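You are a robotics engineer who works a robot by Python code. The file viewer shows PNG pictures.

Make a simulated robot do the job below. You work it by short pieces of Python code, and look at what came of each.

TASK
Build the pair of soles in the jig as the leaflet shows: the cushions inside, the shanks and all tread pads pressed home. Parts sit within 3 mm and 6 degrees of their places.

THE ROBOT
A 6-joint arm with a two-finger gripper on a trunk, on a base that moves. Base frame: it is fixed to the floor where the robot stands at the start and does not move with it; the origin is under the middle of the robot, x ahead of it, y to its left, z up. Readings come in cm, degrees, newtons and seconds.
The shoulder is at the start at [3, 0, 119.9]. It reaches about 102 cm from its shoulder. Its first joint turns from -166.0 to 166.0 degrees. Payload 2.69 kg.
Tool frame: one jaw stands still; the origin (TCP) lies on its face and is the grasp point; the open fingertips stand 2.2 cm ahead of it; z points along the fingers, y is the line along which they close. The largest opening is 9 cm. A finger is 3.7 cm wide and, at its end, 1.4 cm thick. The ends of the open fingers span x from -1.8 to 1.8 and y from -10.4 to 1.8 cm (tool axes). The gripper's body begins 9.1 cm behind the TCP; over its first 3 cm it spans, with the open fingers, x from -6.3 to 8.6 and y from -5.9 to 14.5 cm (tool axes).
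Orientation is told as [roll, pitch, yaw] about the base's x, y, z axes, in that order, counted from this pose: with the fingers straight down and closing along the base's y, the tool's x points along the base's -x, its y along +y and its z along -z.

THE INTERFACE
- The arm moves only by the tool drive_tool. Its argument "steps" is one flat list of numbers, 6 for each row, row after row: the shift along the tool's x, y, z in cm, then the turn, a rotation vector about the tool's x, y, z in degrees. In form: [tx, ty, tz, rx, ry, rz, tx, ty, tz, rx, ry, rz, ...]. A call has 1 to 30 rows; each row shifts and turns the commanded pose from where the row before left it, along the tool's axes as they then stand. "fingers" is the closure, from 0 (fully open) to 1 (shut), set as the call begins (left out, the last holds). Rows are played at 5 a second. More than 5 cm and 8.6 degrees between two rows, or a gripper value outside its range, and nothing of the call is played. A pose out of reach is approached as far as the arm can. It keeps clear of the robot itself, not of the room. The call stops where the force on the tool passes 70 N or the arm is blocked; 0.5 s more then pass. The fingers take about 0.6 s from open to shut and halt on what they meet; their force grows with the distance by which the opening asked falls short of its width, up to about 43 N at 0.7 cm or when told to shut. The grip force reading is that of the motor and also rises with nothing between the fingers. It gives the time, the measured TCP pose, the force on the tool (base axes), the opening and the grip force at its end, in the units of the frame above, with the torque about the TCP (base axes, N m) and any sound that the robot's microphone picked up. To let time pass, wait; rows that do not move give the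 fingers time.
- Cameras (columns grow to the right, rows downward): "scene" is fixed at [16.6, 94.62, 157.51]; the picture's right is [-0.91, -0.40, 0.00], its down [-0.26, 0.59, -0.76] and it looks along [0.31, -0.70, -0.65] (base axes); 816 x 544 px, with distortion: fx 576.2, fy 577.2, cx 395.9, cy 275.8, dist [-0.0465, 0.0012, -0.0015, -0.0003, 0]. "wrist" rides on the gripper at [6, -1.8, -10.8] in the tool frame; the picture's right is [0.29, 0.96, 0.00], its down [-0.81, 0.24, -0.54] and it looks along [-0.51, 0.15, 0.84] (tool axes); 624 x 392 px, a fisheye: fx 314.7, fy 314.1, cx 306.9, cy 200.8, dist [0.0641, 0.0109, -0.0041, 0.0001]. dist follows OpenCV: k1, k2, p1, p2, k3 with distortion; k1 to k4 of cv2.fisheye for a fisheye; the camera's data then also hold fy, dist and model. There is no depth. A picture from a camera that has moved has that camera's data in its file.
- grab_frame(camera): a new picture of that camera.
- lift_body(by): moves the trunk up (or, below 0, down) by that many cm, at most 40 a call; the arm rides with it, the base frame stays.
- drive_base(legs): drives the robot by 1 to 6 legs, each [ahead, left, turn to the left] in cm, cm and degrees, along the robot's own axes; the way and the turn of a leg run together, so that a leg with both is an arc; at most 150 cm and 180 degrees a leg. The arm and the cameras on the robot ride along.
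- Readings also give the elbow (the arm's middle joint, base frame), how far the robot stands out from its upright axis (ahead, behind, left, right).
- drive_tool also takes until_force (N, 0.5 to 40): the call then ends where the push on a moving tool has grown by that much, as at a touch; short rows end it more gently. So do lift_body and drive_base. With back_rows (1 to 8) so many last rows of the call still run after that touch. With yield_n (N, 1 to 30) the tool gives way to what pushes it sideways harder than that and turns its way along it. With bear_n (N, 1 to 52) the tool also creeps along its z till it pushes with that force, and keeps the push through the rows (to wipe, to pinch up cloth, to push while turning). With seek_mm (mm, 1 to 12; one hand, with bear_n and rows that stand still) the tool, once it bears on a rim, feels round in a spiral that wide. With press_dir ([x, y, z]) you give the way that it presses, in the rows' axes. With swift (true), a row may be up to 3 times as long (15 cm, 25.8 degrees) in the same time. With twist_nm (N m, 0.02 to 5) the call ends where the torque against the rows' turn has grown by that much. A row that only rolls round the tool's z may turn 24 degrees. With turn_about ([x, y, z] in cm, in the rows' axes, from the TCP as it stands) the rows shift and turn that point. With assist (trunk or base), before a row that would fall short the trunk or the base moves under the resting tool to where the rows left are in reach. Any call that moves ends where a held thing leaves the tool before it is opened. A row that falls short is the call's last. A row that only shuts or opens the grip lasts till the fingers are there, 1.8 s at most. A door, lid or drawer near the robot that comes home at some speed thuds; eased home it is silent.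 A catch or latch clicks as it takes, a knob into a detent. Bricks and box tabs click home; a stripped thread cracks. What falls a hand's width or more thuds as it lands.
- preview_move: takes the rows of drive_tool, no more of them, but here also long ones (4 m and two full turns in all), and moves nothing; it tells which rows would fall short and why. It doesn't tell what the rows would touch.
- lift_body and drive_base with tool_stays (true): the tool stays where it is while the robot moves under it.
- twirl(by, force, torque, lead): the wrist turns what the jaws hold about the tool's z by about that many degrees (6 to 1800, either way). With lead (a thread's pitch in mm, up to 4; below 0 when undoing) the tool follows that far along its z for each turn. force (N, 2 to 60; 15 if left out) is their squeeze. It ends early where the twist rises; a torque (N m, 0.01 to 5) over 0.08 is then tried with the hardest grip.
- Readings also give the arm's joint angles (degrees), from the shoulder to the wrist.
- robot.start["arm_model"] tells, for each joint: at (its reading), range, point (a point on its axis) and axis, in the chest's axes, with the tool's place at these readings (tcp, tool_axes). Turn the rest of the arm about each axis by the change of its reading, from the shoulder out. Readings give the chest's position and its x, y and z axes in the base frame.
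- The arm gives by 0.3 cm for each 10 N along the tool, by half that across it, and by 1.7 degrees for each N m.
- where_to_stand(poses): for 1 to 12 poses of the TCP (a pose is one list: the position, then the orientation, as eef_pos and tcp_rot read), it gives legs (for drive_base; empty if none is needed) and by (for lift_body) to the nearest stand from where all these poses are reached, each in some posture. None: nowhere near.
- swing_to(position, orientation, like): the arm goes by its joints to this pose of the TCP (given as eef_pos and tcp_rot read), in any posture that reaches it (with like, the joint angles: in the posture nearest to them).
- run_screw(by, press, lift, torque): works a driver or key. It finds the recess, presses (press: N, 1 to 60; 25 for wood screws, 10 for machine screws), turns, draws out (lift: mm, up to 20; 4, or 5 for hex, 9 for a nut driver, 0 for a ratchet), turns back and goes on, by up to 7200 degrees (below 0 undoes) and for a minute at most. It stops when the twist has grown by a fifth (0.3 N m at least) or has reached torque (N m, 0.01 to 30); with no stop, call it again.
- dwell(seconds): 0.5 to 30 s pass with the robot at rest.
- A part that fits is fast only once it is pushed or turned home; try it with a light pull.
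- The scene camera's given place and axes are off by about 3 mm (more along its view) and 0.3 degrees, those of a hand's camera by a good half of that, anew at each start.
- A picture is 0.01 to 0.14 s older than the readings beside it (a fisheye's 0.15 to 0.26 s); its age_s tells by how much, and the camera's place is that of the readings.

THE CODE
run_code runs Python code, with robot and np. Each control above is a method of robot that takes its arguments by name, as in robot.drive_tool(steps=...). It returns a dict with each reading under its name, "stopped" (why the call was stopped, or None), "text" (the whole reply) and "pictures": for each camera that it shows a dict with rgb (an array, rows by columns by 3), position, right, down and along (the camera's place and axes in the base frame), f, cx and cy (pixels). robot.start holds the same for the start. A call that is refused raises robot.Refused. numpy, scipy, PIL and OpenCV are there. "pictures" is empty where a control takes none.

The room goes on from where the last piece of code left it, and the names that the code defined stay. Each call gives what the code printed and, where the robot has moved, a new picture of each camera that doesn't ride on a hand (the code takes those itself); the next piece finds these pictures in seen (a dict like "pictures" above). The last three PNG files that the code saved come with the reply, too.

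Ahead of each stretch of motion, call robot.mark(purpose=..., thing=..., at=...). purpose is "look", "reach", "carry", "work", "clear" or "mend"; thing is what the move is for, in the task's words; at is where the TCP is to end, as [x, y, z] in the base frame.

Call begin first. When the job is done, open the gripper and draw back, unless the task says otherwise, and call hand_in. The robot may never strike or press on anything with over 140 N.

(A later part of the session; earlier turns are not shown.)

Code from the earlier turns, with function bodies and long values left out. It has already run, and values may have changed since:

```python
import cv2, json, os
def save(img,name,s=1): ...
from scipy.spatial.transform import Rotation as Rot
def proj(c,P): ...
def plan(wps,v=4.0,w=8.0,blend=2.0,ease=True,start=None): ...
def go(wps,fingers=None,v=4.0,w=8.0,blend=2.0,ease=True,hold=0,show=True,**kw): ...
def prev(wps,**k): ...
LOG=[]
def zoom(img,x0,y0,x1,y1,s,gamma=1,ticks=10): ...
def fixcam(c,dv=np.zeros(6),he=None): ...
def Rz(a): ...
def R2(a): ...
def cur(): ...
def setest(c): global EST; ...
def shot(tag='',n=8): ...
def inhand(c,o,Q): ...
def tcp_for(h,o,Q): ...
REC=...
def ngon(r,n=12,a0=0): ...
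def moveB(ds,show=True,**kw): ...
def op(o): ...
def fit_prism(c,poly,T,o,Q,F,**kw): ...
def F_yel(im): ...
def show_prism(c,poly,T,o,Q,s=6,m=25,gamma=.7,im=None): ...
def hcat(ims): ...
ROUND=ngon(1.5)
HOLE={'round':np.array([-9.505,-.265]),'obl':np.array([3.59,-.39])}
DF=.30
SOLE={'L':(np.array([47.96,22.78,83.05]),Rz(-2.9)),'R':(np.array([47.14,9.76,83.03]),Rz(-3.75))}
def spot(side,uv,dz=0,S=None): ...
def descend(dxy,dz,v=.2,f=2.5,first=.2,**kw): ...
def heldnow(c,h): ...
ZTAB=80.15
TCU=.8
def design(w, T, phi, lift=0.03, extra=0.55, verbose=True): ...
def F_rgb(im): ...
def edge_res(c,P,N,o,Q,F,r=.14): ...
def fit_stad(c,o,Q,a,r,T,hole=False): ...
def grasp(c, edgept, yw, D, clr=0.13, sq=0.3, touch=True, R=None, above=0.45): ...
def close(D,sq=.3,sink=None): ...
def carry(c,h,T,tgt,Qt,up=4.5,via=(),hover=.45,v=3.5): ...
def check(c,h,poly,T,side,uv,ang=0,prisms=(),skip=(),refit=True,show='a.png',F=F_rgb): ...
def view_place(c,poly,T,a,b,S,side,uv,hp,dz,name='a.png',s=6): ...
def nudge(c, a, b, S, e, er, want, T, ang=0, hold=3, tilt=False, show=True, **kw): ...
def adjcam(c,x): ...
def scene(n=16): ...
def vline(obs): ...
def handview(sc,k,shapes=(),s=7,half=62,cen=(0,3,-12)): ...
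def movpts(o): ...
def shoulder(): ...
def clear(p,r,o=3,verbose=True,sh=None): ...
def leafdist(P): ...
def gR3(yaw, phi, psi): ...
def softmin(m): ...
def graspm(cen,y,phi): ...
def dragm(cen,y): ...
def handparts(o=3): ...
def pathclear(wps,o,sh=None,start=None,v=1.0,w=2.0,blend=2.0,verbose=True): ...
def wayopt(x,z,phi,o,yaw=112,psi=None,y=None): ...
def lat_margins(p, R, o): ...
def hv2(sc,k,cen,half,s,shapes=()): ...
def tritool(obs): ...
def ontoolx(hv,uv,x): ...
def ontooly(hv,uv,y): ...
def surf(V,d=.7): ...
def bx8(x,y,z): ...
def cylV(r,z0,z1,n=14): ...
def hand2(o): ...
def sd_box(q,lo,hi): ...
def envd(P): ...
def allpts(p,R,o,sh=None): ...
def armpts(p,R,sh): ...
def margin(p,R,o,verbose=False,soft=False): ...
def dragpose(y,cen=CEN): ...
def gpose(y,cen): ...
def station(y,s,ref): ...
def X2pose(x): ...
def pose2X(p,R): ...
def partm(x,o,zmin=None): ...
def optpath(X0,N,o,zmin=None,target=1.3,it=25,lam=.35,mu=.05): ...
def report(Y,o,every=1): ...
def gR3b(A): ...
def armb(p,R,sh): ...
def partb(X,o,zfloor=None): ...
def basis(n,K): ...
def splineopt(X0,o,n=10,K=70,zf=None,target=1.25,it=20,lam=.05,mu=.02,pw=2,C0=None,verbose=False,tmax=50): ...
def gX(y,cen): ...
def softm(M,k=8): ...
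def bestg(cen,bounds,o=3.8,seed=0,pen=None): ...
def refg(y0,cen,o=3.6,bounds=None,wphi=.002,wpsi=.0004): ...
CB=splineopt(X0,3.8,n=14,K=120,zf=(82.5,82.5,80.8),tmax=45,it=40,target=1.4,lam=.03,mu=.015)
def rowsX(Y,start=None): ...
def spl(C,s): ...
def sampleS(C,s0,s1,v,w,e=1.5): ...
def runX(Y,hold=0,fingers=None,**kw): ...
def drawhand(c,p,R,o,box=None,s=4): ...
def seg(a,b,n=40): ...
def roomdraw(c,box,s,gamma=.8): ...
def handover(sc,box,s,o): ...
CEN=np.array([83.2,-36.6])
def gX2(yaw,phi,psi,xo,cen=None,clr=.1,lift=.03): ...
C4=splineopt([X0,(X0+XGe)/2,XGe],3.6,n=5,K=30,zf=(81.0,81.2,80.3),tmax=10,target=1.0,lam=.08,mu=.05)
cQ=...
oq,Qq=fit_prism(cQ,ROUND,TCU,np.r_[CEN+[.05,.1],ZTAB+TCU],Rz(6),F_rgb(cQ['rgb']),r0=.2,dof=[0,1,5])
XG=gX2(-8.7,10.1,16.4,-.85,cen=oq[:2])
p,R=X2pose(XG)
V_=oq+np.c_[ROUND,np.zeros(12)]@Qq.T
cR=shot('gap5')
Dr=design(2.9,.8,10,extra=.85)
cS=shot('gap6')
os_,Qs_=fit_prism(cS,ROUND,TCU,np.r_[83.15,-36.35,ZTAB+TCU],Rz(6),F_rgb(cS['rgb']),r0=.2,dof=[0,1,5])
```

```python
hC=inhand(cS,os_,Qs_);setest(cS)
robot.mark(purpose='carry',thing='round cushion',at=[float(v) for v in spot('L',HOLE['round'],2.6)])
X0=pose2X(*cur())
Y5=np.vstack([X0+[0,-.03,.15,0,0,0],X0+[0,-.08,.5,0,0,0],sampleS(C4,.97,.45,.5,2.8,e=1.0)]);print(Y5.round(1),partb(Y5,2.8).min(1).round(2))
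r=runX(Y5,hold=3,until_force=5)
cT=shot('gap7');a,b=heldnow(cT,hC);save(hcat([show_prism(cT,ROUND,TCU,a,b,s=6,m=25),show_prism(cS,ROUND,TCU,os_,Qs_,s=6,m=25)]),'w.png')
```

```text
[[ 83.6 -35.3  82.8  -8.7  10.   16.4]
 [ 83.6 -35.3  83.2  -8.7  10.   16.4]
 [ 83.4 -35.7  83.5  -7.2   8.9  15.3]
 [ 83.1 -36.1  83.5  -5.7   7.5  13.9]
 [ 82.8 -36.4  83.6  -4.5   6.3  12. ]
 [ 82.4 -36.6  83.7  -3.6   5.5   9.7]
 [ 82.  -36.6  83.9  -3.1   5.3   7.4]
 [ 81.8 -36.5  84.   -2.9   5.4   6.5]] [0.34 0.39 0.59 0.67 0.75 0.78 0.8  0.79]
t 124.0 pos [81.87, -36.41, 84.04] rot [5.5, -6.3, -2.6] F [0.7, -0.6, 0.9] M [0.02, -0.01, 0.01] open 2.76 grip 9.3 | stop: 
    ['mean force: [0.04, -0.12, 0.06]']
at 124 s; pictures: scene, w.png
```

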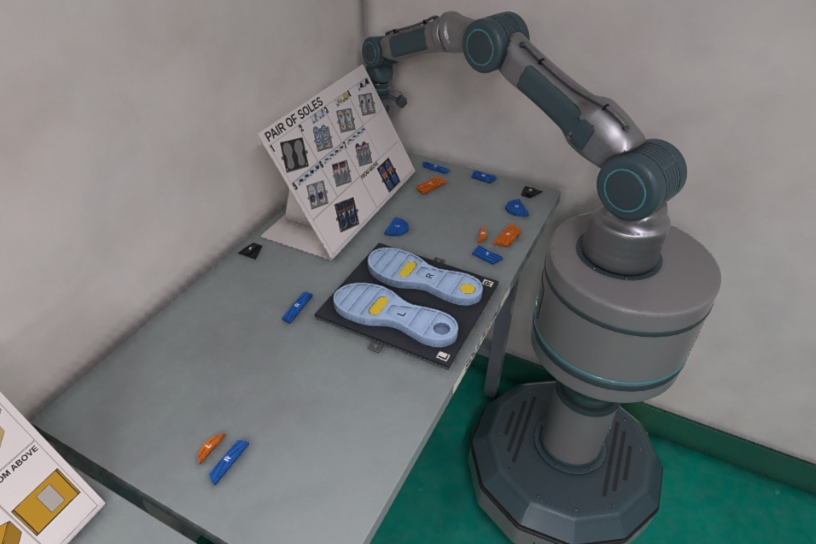

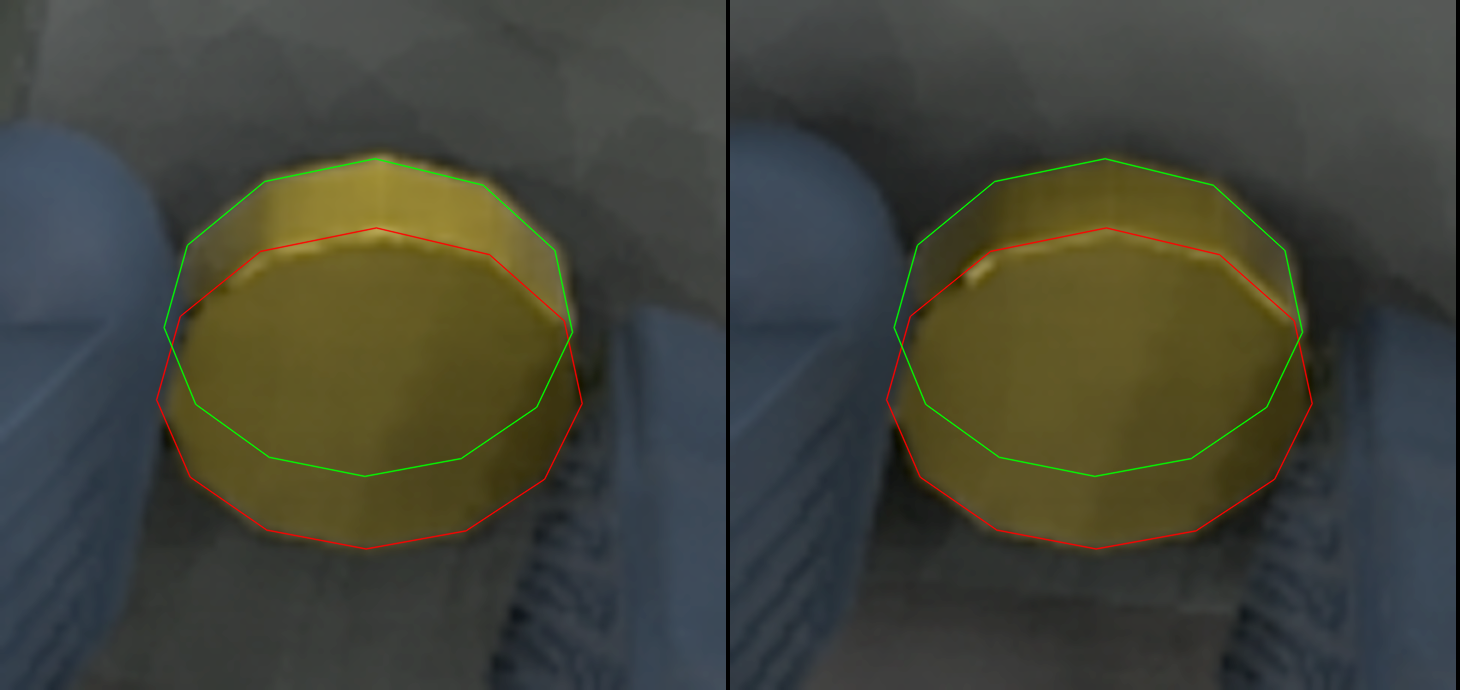

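```python
a2,b2=fit_prism(cT,ROUND,TCU,a,b,F_rgb(cT['rgb']),r0=.15,dof=range(6));print(Rot.from_matrix(b.T@b2).as_euler('xyz',degrees=True),b.T@(a2-a))
save(show_prism(cT,ROUND,TCU,a2,b2,s=8,m=15),'a.png')
setest(cT);X0=pose2X(*cur())
rev=[spl(CB,s) for s in (.97,.93,.88,.83,.78,.72,.66,.6,.54)]
Xe=np.array([58,-35.2,88,-80,-5,-3.])
CO=splineopt([X0]+rev+[Xe],2.8,n=12,K=100,zf=(81.0,82.6,82.6),tmax=30,it=40,target=1.35,lam=.03,mu=.015)
for x in basis(12,16)@CO: print(x.round(1),end=' ');margin(*X2pose(x),2.8,True)
```

```text
fit [ 81.026 -37.814  82.97 ] [-1.662 14.354  9.108] n 63 / 89 med 0.017 grow -0.0
[ 0.622  3.543 -0.74 ] [-0.304 -0.019  0.402]
cost 0.722 min 0.75 at [ 81.2 -36.5  84.2  -3.1   5.2   4.1] interior min 0.76 time 12
[ 81.8 -36.5  84.1  -2.6   5.4   6.3] leaflet 1.0 (bracket), back 0.8 (block), right 0.9 (mov), strut 0.8 (block), table 9.0 (fixed) reach 74.1
[ 79.8 -36.3  84.9  -3.3   5.6  -2.1] leaflet 1.0 (bracket), back 0.9 (block), right 0.9 (mov), strut 0.8 (block), table 9.0 (fixed) reach 75.5
[ 78.2 -35.6  85.9  -4.3   6.8  -8.5] leaflet 1.0 (bracket), back 0.9 (block), right 1.1 (house), strut 0.9 (block), table 9.0 (fixed) reach 76.5
[ 76.3 -34.7  86.5  -8.6   7.2 -14.1] leaflet 1.0 (bracket), back 0.9 (block), right 1.2 (house), strut 0.9 (block), table 9.0 (fixed) reach 76.4
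[ 74.5 -34.   87.1 -13.1   6.7 -19.4] leaflet 1.0 (bracket), back 0.9 (block), right 1.2 (house), strut 0.9 (block), table 9.0 (fixed) reach 76.4
[ 73.1 -33.8  87.7 -17.7   4.7 -23.7] leaflet 1.0 (bracket), back 0.9 (block), right 1.2 (house), strut 0.9 (block), table 9.0 (fixed) reach 76.5
[ 71.8 -34.3  88.1 -23.8   0.4 -26. ] leaflet 1.1 (bracket), back 0.9 (block), right 1.1 (house), strut 0.9 (block), table 9.0 (fixed) reach 76.3
[ 70.6 -35.   88.  -30.3  -5.2 -26.6] leaflet 1.2 (bracket), back 1.1 (block), right 1.2 (body), strut 1.4 (block), table 9.0 (fixed) reach 75.7
[ 69.2 -35.4  87.6 -37.2 -10.7 -25.9] leaflet 1.2 (bracket), back 1.4 (block), right 1.3 (mov), strut 1.8 (block), table 9.0 (fixed) reach 74.8
[ 67.9 -35.5  87.2 -46.2 -14.8 -23.7] leaflet 1.3 (bracket), back 1.6 (block), right 1.4 (mov), strut 2.6 (block), table 8.9 (block) reach 73.5
[ 66.6 -35.4  87.1 -56.6 -17.1 -20. ] leaflet 1.4 (bracket), back 1.9 (block), right 1.4 (house), strut 4.2 (block), table 8.6 (block) reach 71.8
[ 65.2 -35.3  87.2 -66.4 -17.6 -15.5] leaflet 1.5 (bracket), back 3.1 (block), right 1.4 (house), strut 6.1 (block), table 9.0 (block) reach 69.6
[ 63.7 -35.3  87.4 -74.9 -16.4 -11.1] leaflet 1.7 (bracket), back 5.0 (block), right 1.3 (house), strut 8.0 (block), table 9.0 (fixed) reach 66.9
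[ 61.9 -35.4  87.7 -81.  -13.3  -7.8] leaflet 1.4 (block), back 7.6 (block), right 1.3 (house), strut 9.5 (block), table 9.0 (fixed) reach 63.8
[ 60.  -35.4  87.9 -82.5  -9.1  -5.6] leaflet 1.2 (block), back 10.4 (block), right 1.5 (house), strut 9.8 (block), table 9.0 (fixed) reach 60.3
[ 58.  -35.2  88.  -80.   -5.   -3. ] leaflet 2.2 (block), back 13.3 (block), right 2.4 (house), strut 8.6 (block), table 9.0 (fixed) reach 56.6
at 124 s; pictures: a.png
```

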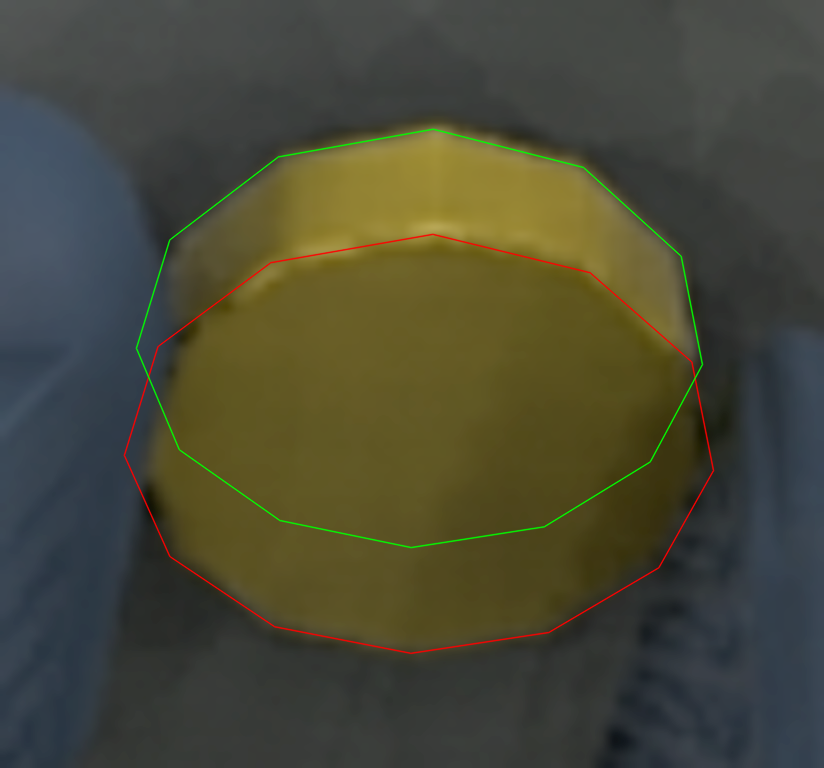

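```python
Y6=sampleS(CO,0,1,1.0,4.8);print(len(Y6),partb(Y6,2.8).min().round(2))
r=runX(Y6,until_force=6)
print(pose2X(*cur()).round(2));margin(*cur(),2.8,True)
cU=shot('out');a,b=heldnow(cU,hC)
for k_,o0,Q0_ in ((cR,np.r_[83.2,-36.45,80.95],Rz(6)),(cS,os_,Qs_),(cT,*heldnow(cT,hC)),(cU,a,b)):
    o1,Q1=fit_prism(k_,ROUND,TCU,o0,Q0_,F_yel(k_['rgb']),r0=.15,dof=range(6),verbose=False);h_=inhand(k_,o1,Q1)
    print(k_['tag'],h_[0].round(2),Rot.from_matrix(hC[1].T@h_[1]).as_euler('xyz',degrees=True).round(1))
print(hC[0])
save(show_prism(cU,ROUND,TCU,a,b,s=8,m=15),'a.png')
```

```text
30 0.76
t 135.1 pos [58.0, -35.21, 87.98] rot [-5.0, 3.1, -80.0] F [-0.2, 0.0, 0.1] M [0.0, -0.01, 0.05] open 2.76 grip 9.3 | stop: 
[ 58.   -35.21  87.98 -80.    -5.    -3.1 ]
leaflet 2.3 (block), back 13.3 (block), right 2.4 (house), strut 8.6 (block), table 9.0 (fixed) reach 56.7
gap5 [ 0.7  -1.59  1.5 ] [-1.1 -2.3 -1.3]
gap6 [ 0.69 -1.45  1.44] [-1.7 -2.9 -1.4]
gap7 [ 0.7  -1.44  1.46] [-2.1 -3.7 -1.9]
out [ 0.69 -1.45  1.53] [-2.4 -3.9 -1.9]
[ 0.699 -1.475  1.34 ]
at 135 s; pictures: scene, a.png
```

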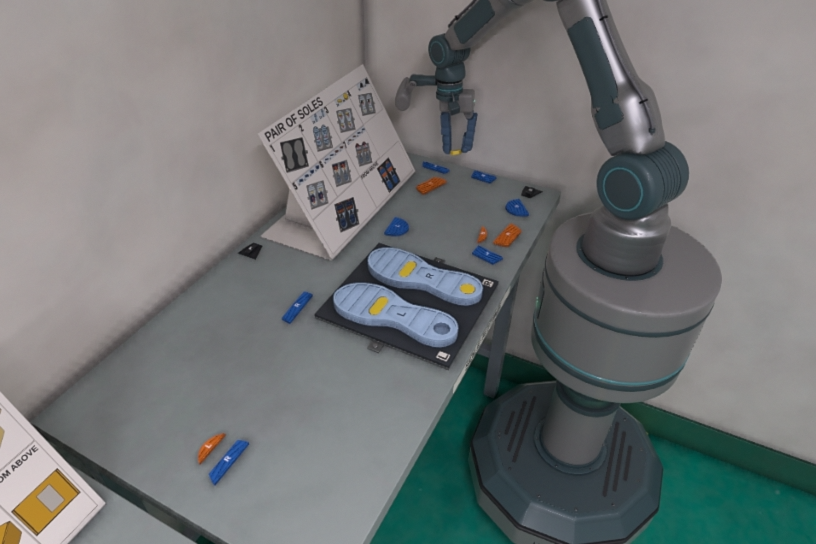

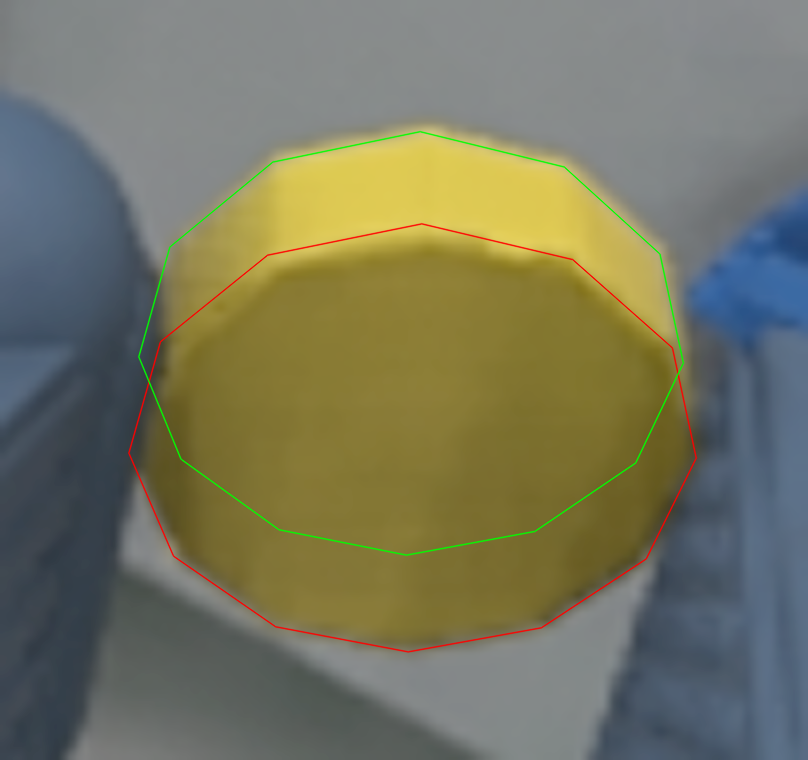

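```python
hC=(np.array([.70,-1.46,1.36]),hC[1])
SL=(np.array([48.1,22.9,83.05]),SOLE['L'][1]);tgt=spot('L',HOLE['round'],0,SL)
for k in range(-3,0):
    p,R=tcp_for(hC,tgt+[0,0,TCU+.5],SL[1]@Rz(30*k));print(k,pose2X(p,R).round(1))
p,R=tcp_for(hC,tgt+[0,0,TCU+.5],SL[1]@Rz(-60))
setest(cU);wp=[((52,-28,89),gR3(-79,0,2)),(p+[1.5,-6,3.5],R),(p+[0,0,1.5],R),(p,R)]
rows=plan(wp,v=4,blend=2.5);pp,RR=cur();mm=[]
for w_ in rows:
    pp=pp+RR@w_[:3];RR=RR@Rot.from_rotvec(w_[3:],degrees=True).as_matrix();mm.append(margin(pp,RR,2.8))
print(np.round(mm,1));prev(wp)
def pathmargin(wp,o,**kw):
    rows=plan(wp,**kw);pp,RR=cur();mm=[]
    for w_ in rows:
        pp=pp+RR@w_[:3];RR=RR@Rot.from_rotvec(w_[3:],degrees=True).as_matrix();mm.append(margin(pp,RR,o))
    return np.round(mm,1)
if min(mm)>1.5:
    r=go(wp,v=4,blend=2.5,hold=4)
    cV=shot('Lheel');a,b,S,e,er=check(cV,hC,ROUND,TCU,'L',HOLE['round'],-60,skip=('obl',),refit=False,show='b.png')
    view_place(cV,ROUND,TCU,a,b,S,'L',HOLE['round'],ngon(1.57),-DF)
```

```text
-3 [  39.7   22.6   86.1 -106.6   10.    16.4]
-2 [ 39.8  23.2  86.1 -76.6  10.   16.4]
-1 [ 39.6  23.8  86.1 -46.6  10.   16.4]
[2.1 4.1 6.8 8.6 9.  9.  9.  9.  9.  9.  9.  9.  9.  9.  9.  9.  9.  9. ]
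18 every row is in reach
t 140.3 pos [40.1, 23.26, 85.66] rot [10.1, -16.7, -76.6] F [-0.2, 0.3, 0.9] M [-0.01, -0.03, 0.0] open 2.76 grip 9.5 | stop: 
    ['mean force: [0.13, 0.1, -0.33]']
fit [47.922 22.879 82.986] [ 0.096  0.203 -2.821] n 416 / 821 med 0.025 grow 0.0
   bottom - place (sole axes) [0.405 0.105 0.108] turn [ 0.058 -0.464 -0.09 ]
at 140 s; pictures: scene, b.png, a.png
```

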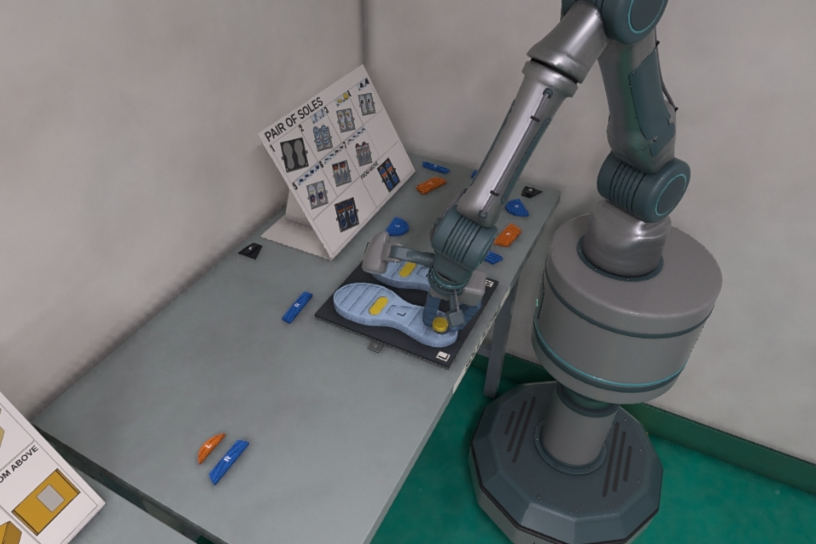

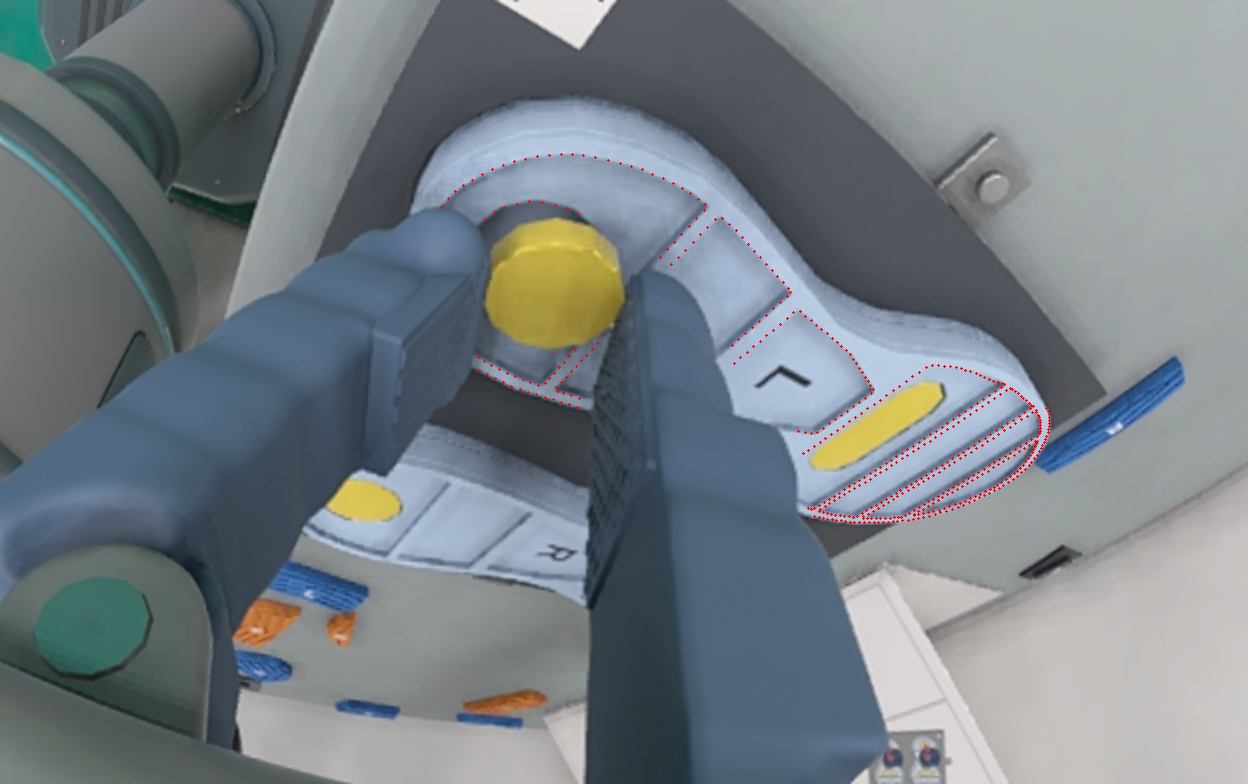

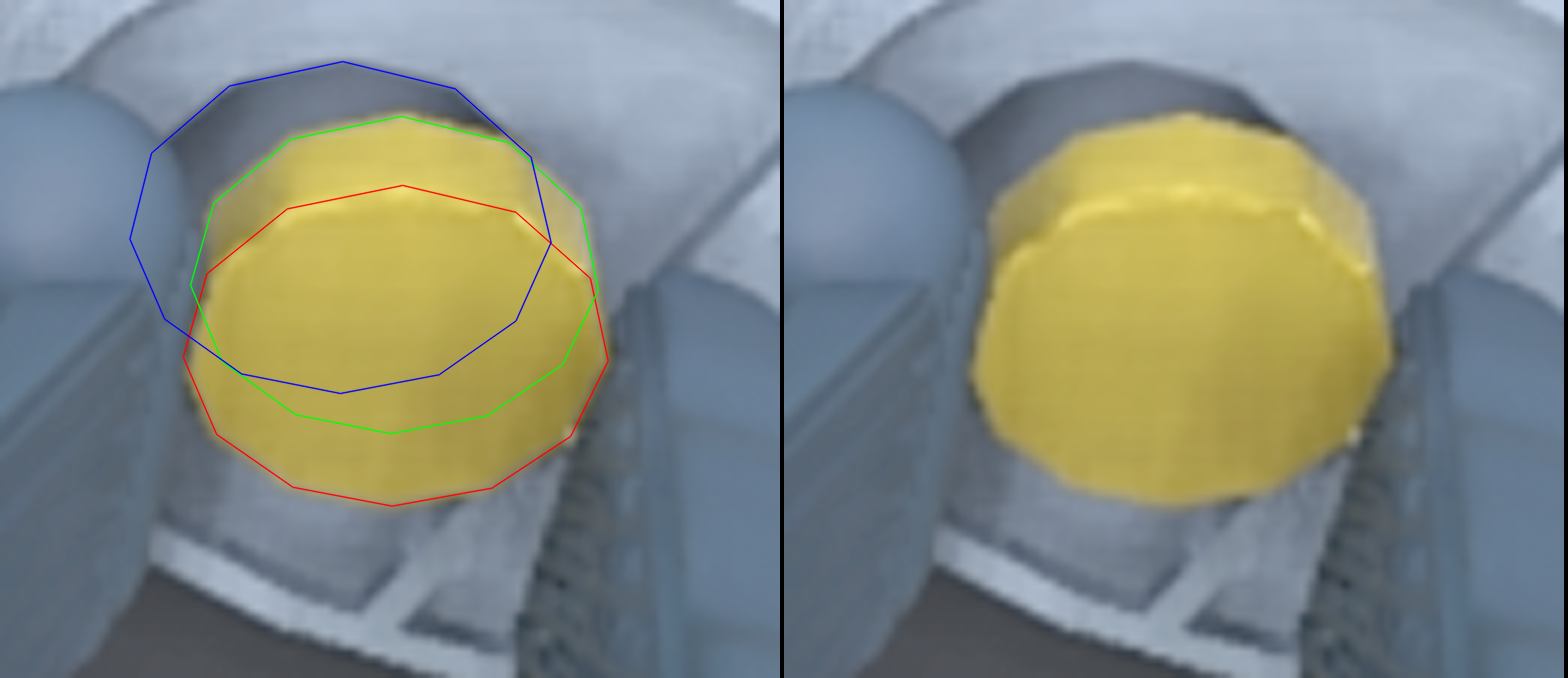

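```python
r=nudge(cV,a,b,S,e,er,[0,0,.10],TCU,ang=-60,hold=4)
cW=shot('Lheel2');a,b,S,e,er=check(cW,hC,ROUND,TCU,'L',HOLE['round'],-60,skip=('obl',),refit=False,show=None)
view_place(cW,ROUND,TCU,a,b,S,'L',HOLE['round'],ngon(1.57),-DF)
```

```text
t 141.4 pos [39.62, 23.14, 85.7] rot [10.1, -16.7, -76.6] F [-0.4, -0.2, 0.1] M [0.01, 0.0, -0.06] open 2.76 grip 9.5 | stop: 
    ['mean force: [-0.1, 0.08, -0.11]']
fit [47.837 23.009 82.917] [ 0.064  0.199 -2.864] n 433 / 821 med 0.023 grow 0.0
   bottom - place (sole axes) [ 0.078 -0.123  0.139] turn [ 0.052 -0.356 -0.067]
at 141 s; pictures: scene, a.png
```

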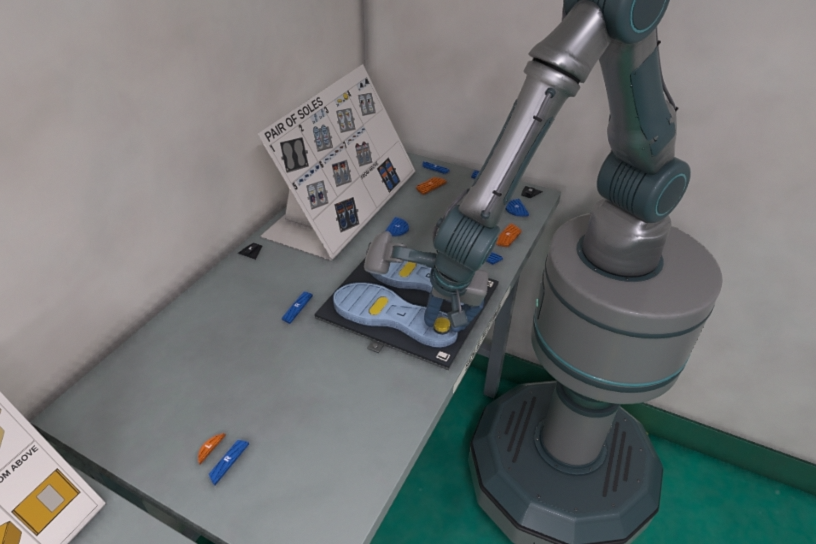

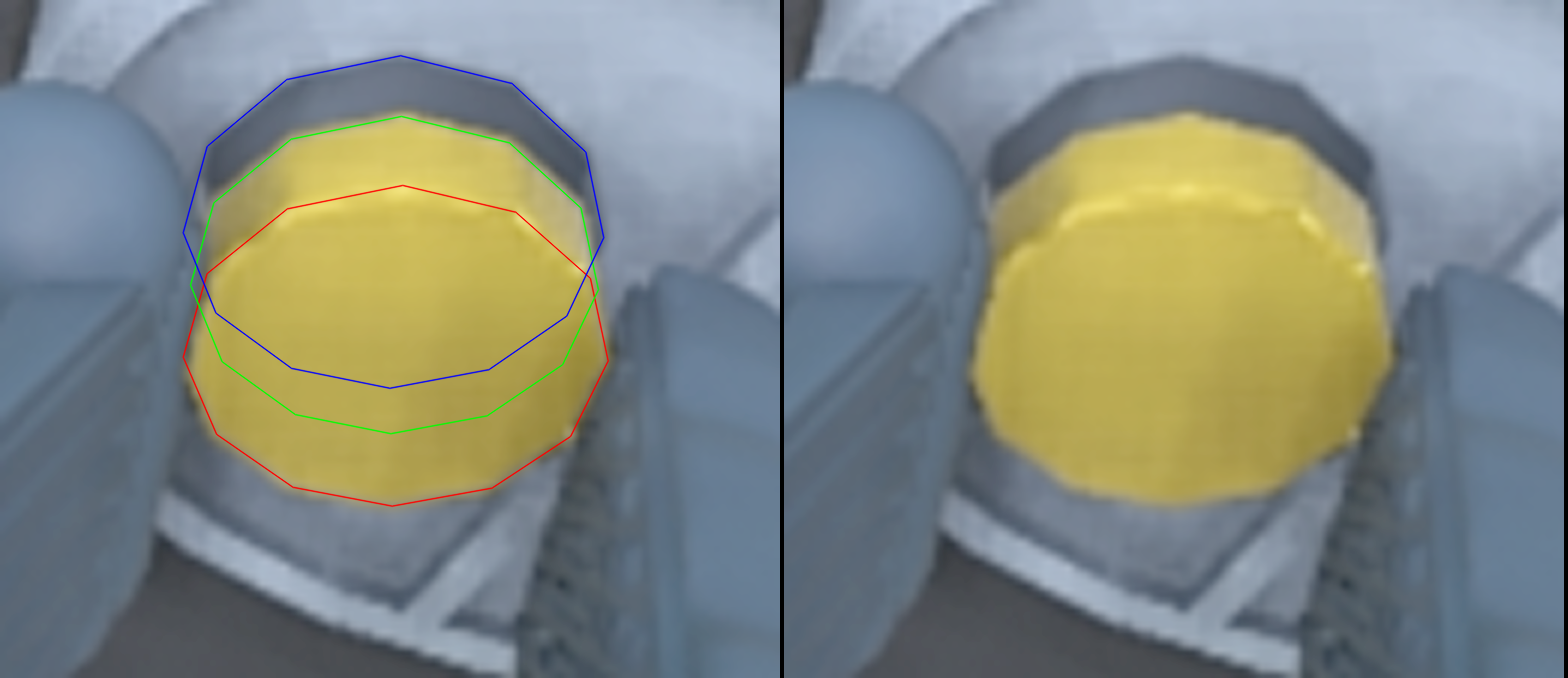

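```python
r=nudge(cW,a,b,S,e,er,[0,-.02,.02],TCU,ang=-60,hold=4)
cX=shot('Lheel3');a,b,S,e,er=check(cX,hC,ROUND,TCU,'L',HOLE['round'],-60,skip=('obl',),refit=False,show=None)
view_place(cX,ROUND,TCU,a,b,S,'L',HOLE['round'],ngon(1.57),-DF)
```

```text
t 142.5 pos [39.61, 23.32, 85.51] rot [10.1, -16.7, -76.6] F [0.2, -0.2, -0.1] M [0.04, -0.01, 0.01] open 2.76 grip 9.5 | stop: 
    ['mean force: [-0.01, 0.24, -0.55]']
fit [47.853 23.046 82.92 ] [ 0.051  0.131 -2.825] n 410 / 821 med 0.023 grow 0.0
   bottom - place (sole axes) [-0.083 -0.023  0.033] turn [ 0.014 -0.352 -0.112]
at 143 s; pictures: scene, a.png
```

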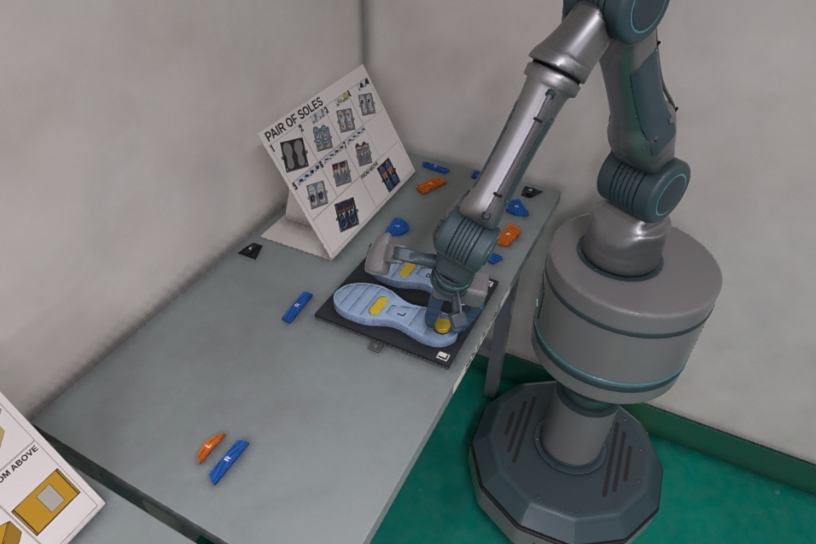

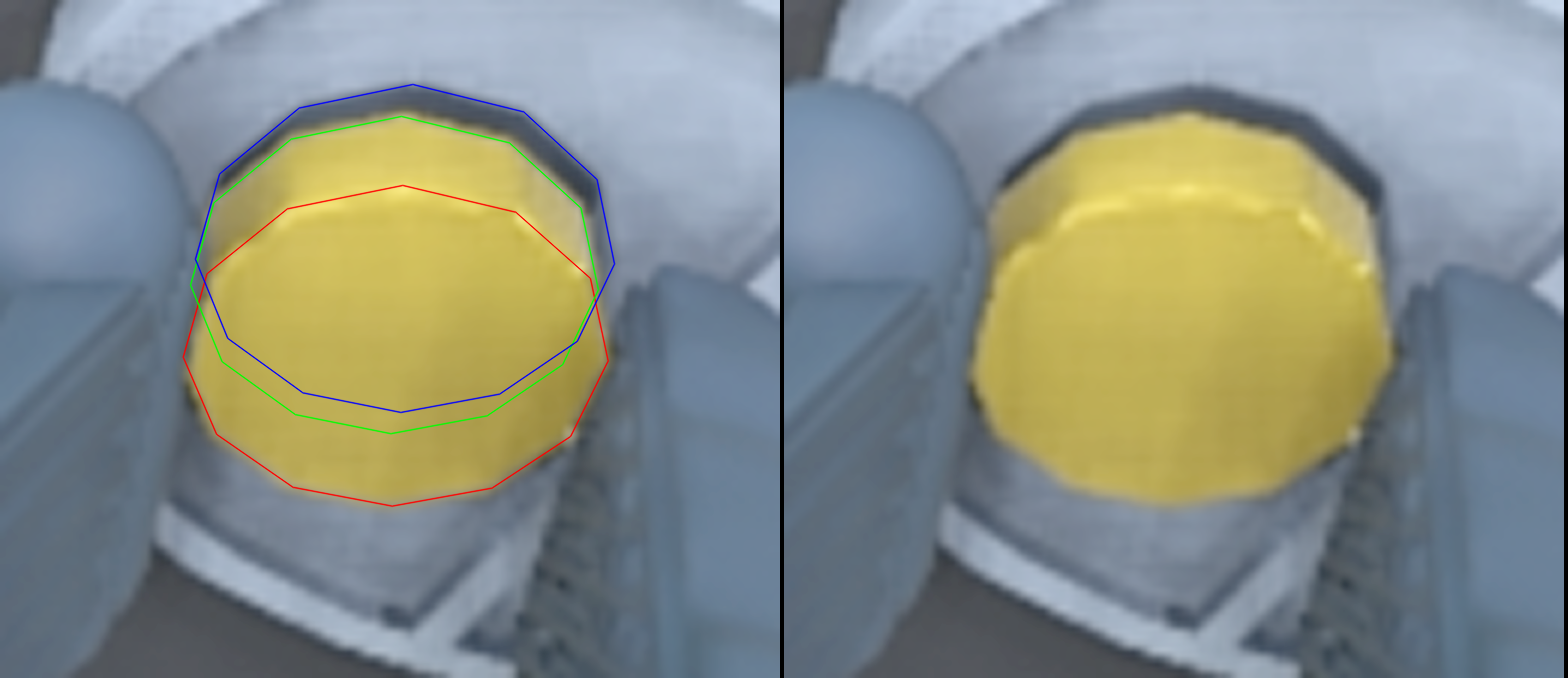

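```python
r=nudge(cX,a,b,S,e,er,[0.0,-.02,.0],TCU,ang=-60,hold=4)
cY=shot('Lheel4');a,b,S,e,er=check(cY,hC,ROUND,TCU,'L',HOLE['round'],-60,skip=('obl',),refit=False,show=None)
view_place(cY,ROUND,TCU,a,b,S,'L',HOLE['round'],ngon(1.57),-DF)
```

```text
t 143.6 pos [39.61, 23.32, 85.51] rot [10.1, -16.7, -76.6] F [-0.4, 0.1, 0.0] M [0.02, 0.05, 0.02] open 2.76 grip 9.1 | stop: 
    ['mean force: [0.43, -0.01, -0.3]']
fit [47.854 23.046 82.92 ] [ 0.041  0.133 -2.831] n 410 / 821 med 0.024 grow 0.0
   bottom - place (sole axes) [-0.083 -0.025  0.033] turn [ 0.019 -0.346 -0.107]
at 144 s; pictures: scene, a.png
```

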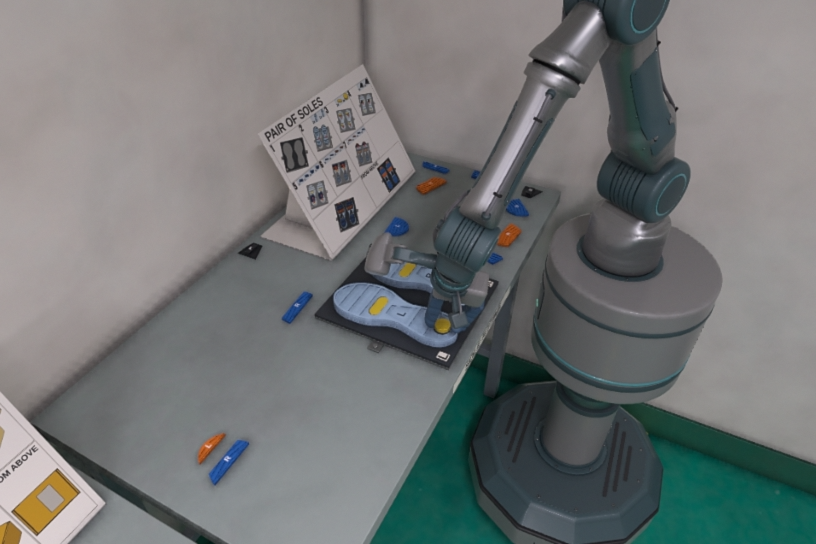

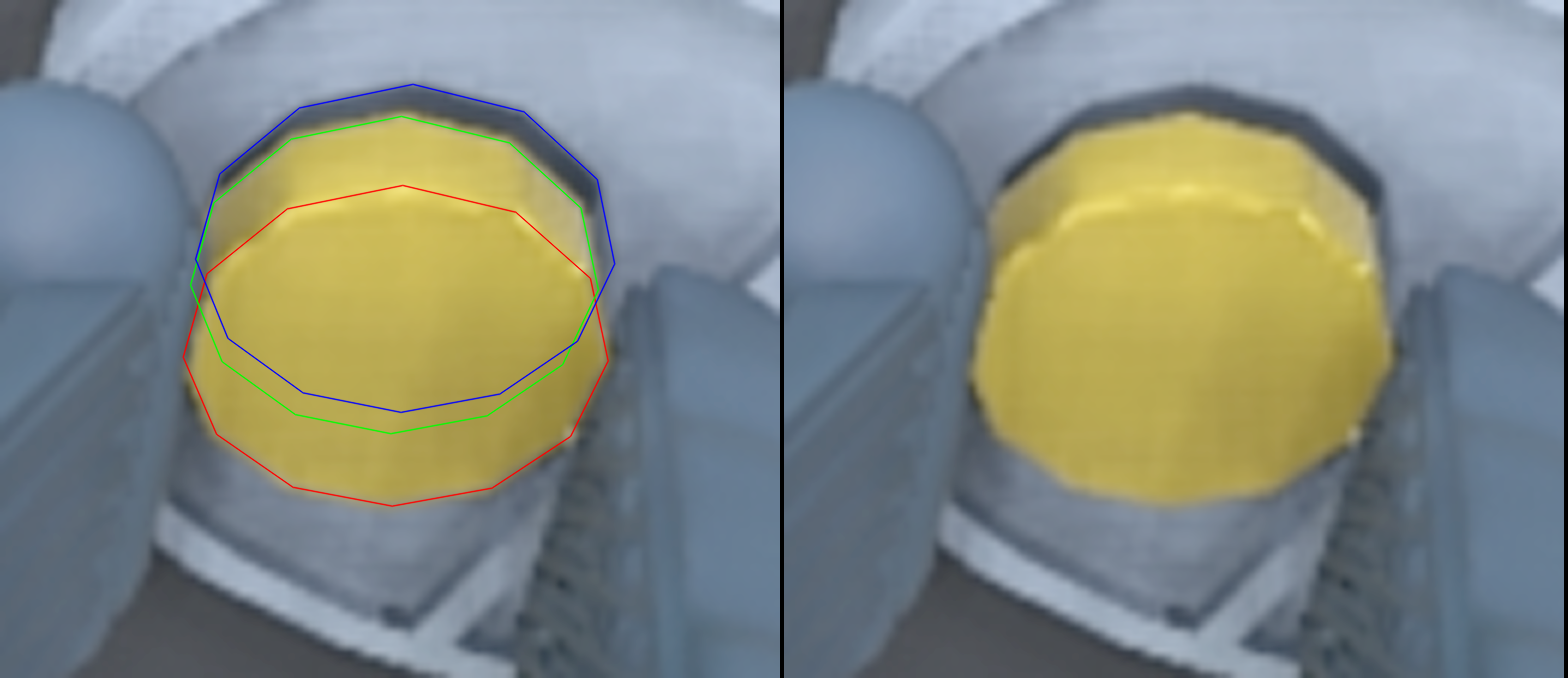

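```python
r=moveB([(.05,0,0),(0,0,0),(0,0,0),(0,0,0),(0,0,0)])
cY=shot('Lheel5');a,b,S,e,er=check(cY,hC,ROUND,TCU,'L',HOLE['round'],-60,skip=('obl',),refit=False,show=None)
view_place(cY,ROUND,TCU,a,b,S,'L',HOLE['round'],ngon(1.57),-DF)
```

```text
t 144.7 pos [39.67, 23.23, 85.62] rot [10.1, -16.7, -76.6] F [-0.8, 0.0, 0.3] M [0.02, 0.02, 0.01] open 2.76 grip 9.1 | stop: 
    ['mean force: [0.08, -0.17, -0.11]']
fit [47.835 23.099 82.952] [ 0.082  0.153 -2.865] n 420 / 821 med 0.024 grow 0.0
   bottom - place (sole axes) [ 0.059 -0.036  0.077] turn [ 0.051 -0.414 -0.067]
at 145 s; pictures: scene, a.png
```

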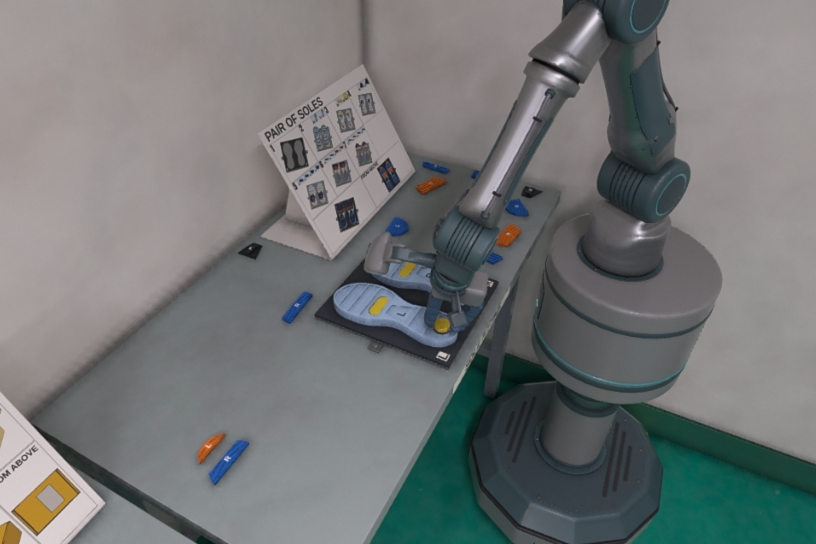

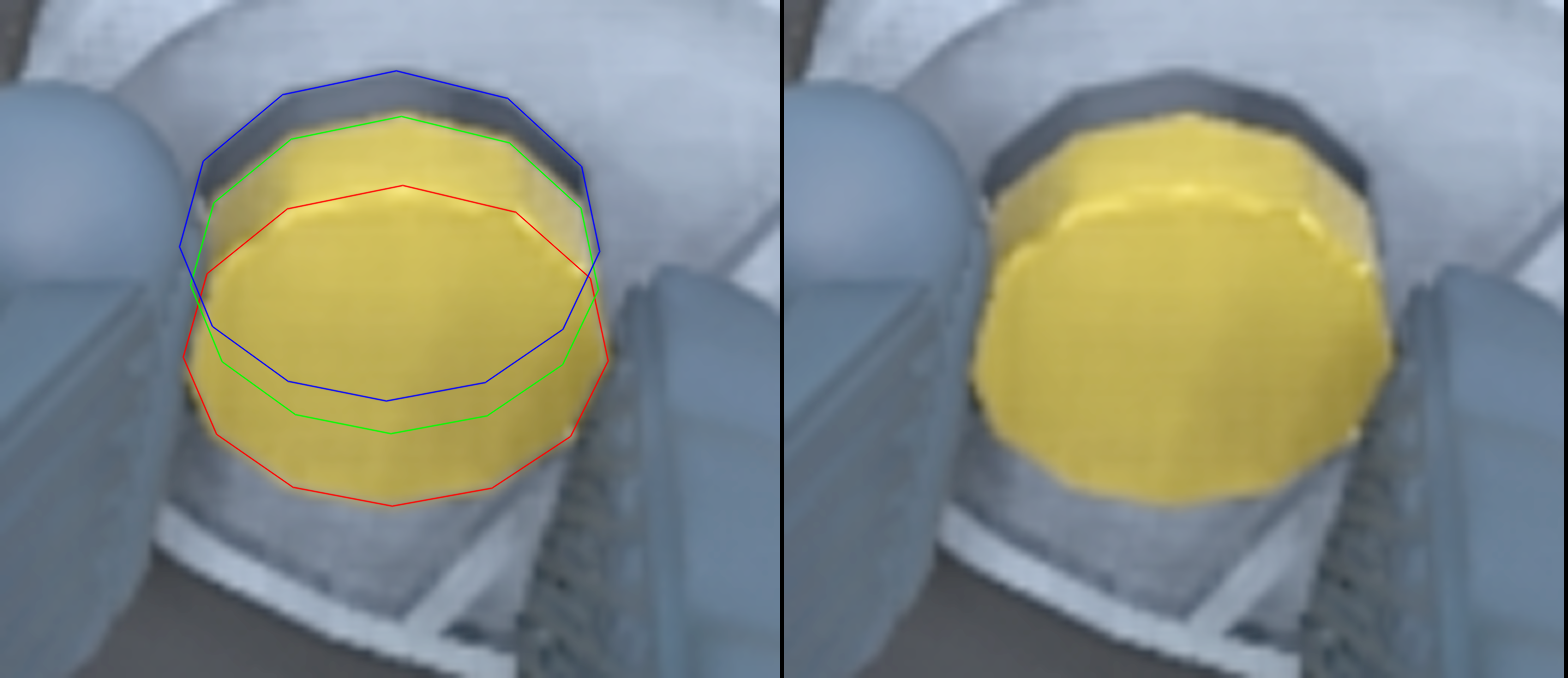

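```python
robot.mark(purpose='clear',thing='round cushion',at=[float(v) for v in cur()[0]+[0,0,3]])
r=moveB([(-.02,0,-.04),(0,0,0),(0,0,0),(0,0,0),(0,0,0)],fingers=op(3.15))
cZ=shot('Lheel6');save(zoom(cZ['rgb'],200,70,360,210,6,.7,0),'a.png')
```

```text
t 145.9 pos [39.73, 23.25, 85.58] rot [10.0, -16.7, -76.6] F [0.0, -0.4, 0.1] M [0.02, 0.0, 0.01] open 3.16 grip 0.1 | stop: 
    ['mean force: [0.15, 0.08, 0.21]']
at 146 s; pictures: scene, a.png
```

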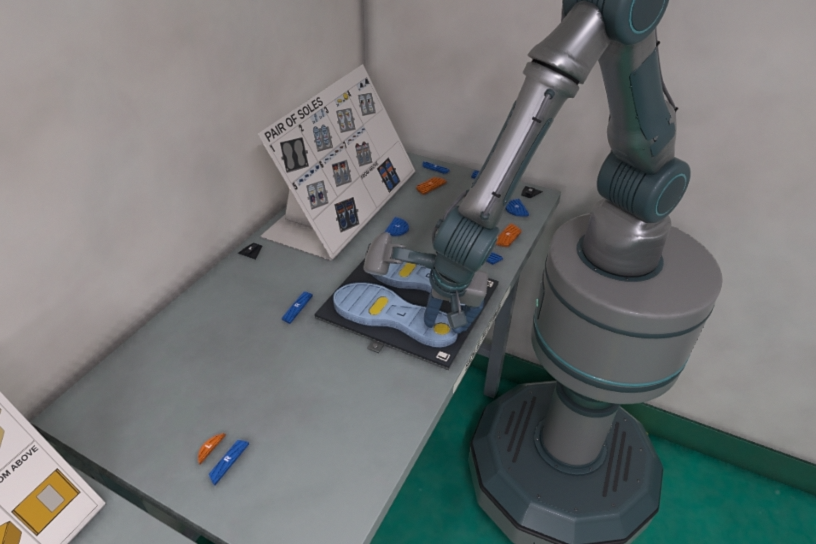

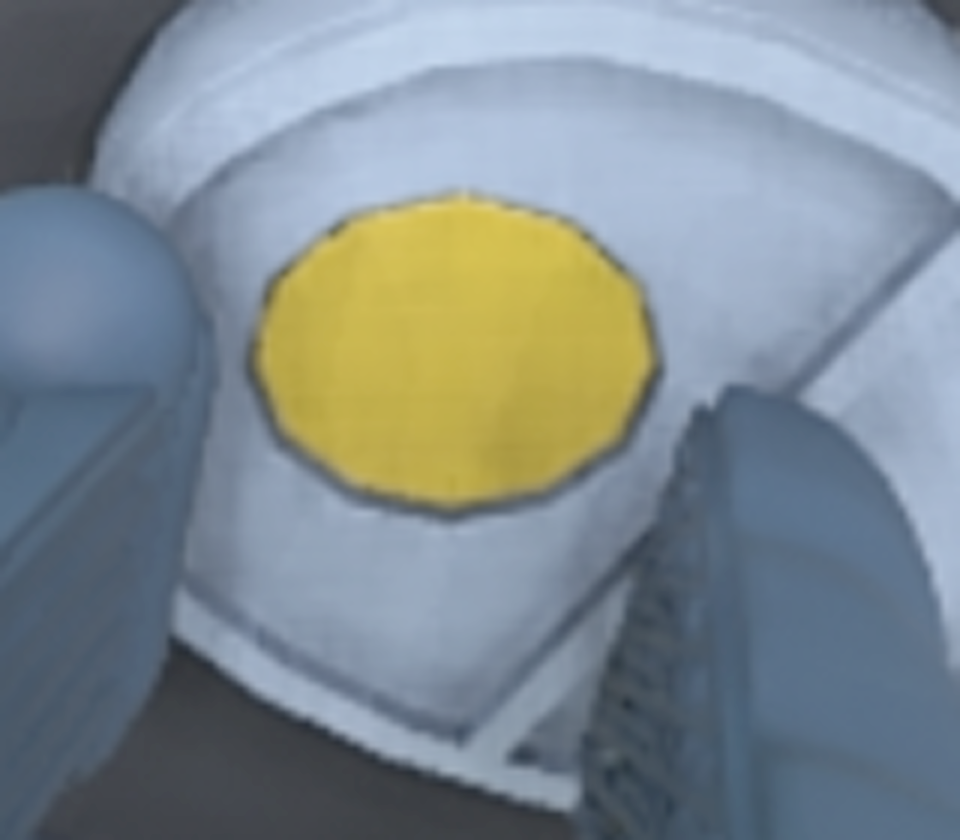

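```python
SOLE['L']=(np.array([47.95,22.95,83.0]),Rz(-2.85))
def visible(P,minpx=0,top=6):
    out=[]
    for i,l in enumerate(LOG):
        try: k=fixcam(l)
        except Exception as ex: continue
        d=np.array(P)-k['position'];z=d@np.array(k['along'])
        if z<=1: continue
        uv=proj(k,np.array([P]))[0]
        if 10<uv[0]<614 and 10<uv[1]<382: out.append((round(float(np.linalg.norm(d)),1),i,l['tag'],uv.round()))
    return sorted(out,key=lambda t:t[0])[:top]
for nm,P_ in dict(R=(35.5,-33.5,80.5),L=(86,15.4,80.5)).items():
    print(nm);vs=visible(P_,top=12)
    for v_ in vs: print('  ',v_)
    ims=[]
    for d,i,t_,uv in vs[:12]:
        k=fixcam(LOG[i]);h_=int(314*4.5/d);x0,y0=int(max(uv[0]-h_,0)),int(max(uv[1]-h_,0))
        im=cv2.resize(k['rgb'][y0:y0+2*h_,x0:x0+2*h_],(300,300),interpolation=cv2.INTER_CUBIC);im=(255*(im/255.)**.55).astype(np.uint8);cv2.putText(im,str(i),(5,20),0,.7,(255,0,0),2);ims.append(im)
    while len(ims)<12: ims.append(np.zeros((300,300,3),np.uint8))
    save(np.vstack([np.hstack(ims[:6]),np.hstack(ims[6:])]),nm+'.png')
print(REC['shank'])
```

```text
R
   (31.2, 5, 'gripL', array([ 86., 325.]))
   (31.6, 4, 'atL', array([ 90., 318.]))
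   (35.9, 33, 'gripB', array([587., 194.]))
   (36.0, 3, 'hoverL2', array([123., 279.]))
   (36.1, 2, 'hoverL', array([123., 280.]))
   (36.2, 32, 'hoverB', array([570., 183.]))
   (38.3, 0, 'start', array([202., 124.]))
   (65.7, 48, 'Lheel2', array([122., 342.]))
   (65.8, 47, 'Lheel', array([120., 341.]))
   (65.8, 52, 'Lheel6', array([122., 342.]))
   (65.9, 49, 'Lheel3', array([123., 343.]))
   (65.9, 50, 'Lheel4', array([123., 343.]))
L
   (55.2, 8, 'seatedL', array([161., 358.]))
   (55.5, 47, 'Lheel', array([525., 284.]))
   (55.7, 52, 'Lheel6', array([526., 284.]))
   (55.8, 48, 'Lheel2', array([526., 284.]))
   (55.9, 51, 'Lheel5', array([525., 285.]))
   (56.0, 49, 'Lheel3', array([526., 285.]))
   (56.0, 50, 'Lheel4', array([526., 285.]))
   (57.3, 1, 'leaflet', array([545.,  88.]))
   (61.7, 37, 'mouth', array([ 80., 325.]))
   (61.7, 38, 'ctx', array([ 80., 325.]))
   (83.6, 0, 'start', array([389., 381.]))
[[ 1.3   1.08]
 [-0.9   1.74]
 [-3.42  2.03]
 [-3.42 -2.87]
 [ 1.3  -1.4 ]]
at 146 s; pictures: R.png, L.png
```

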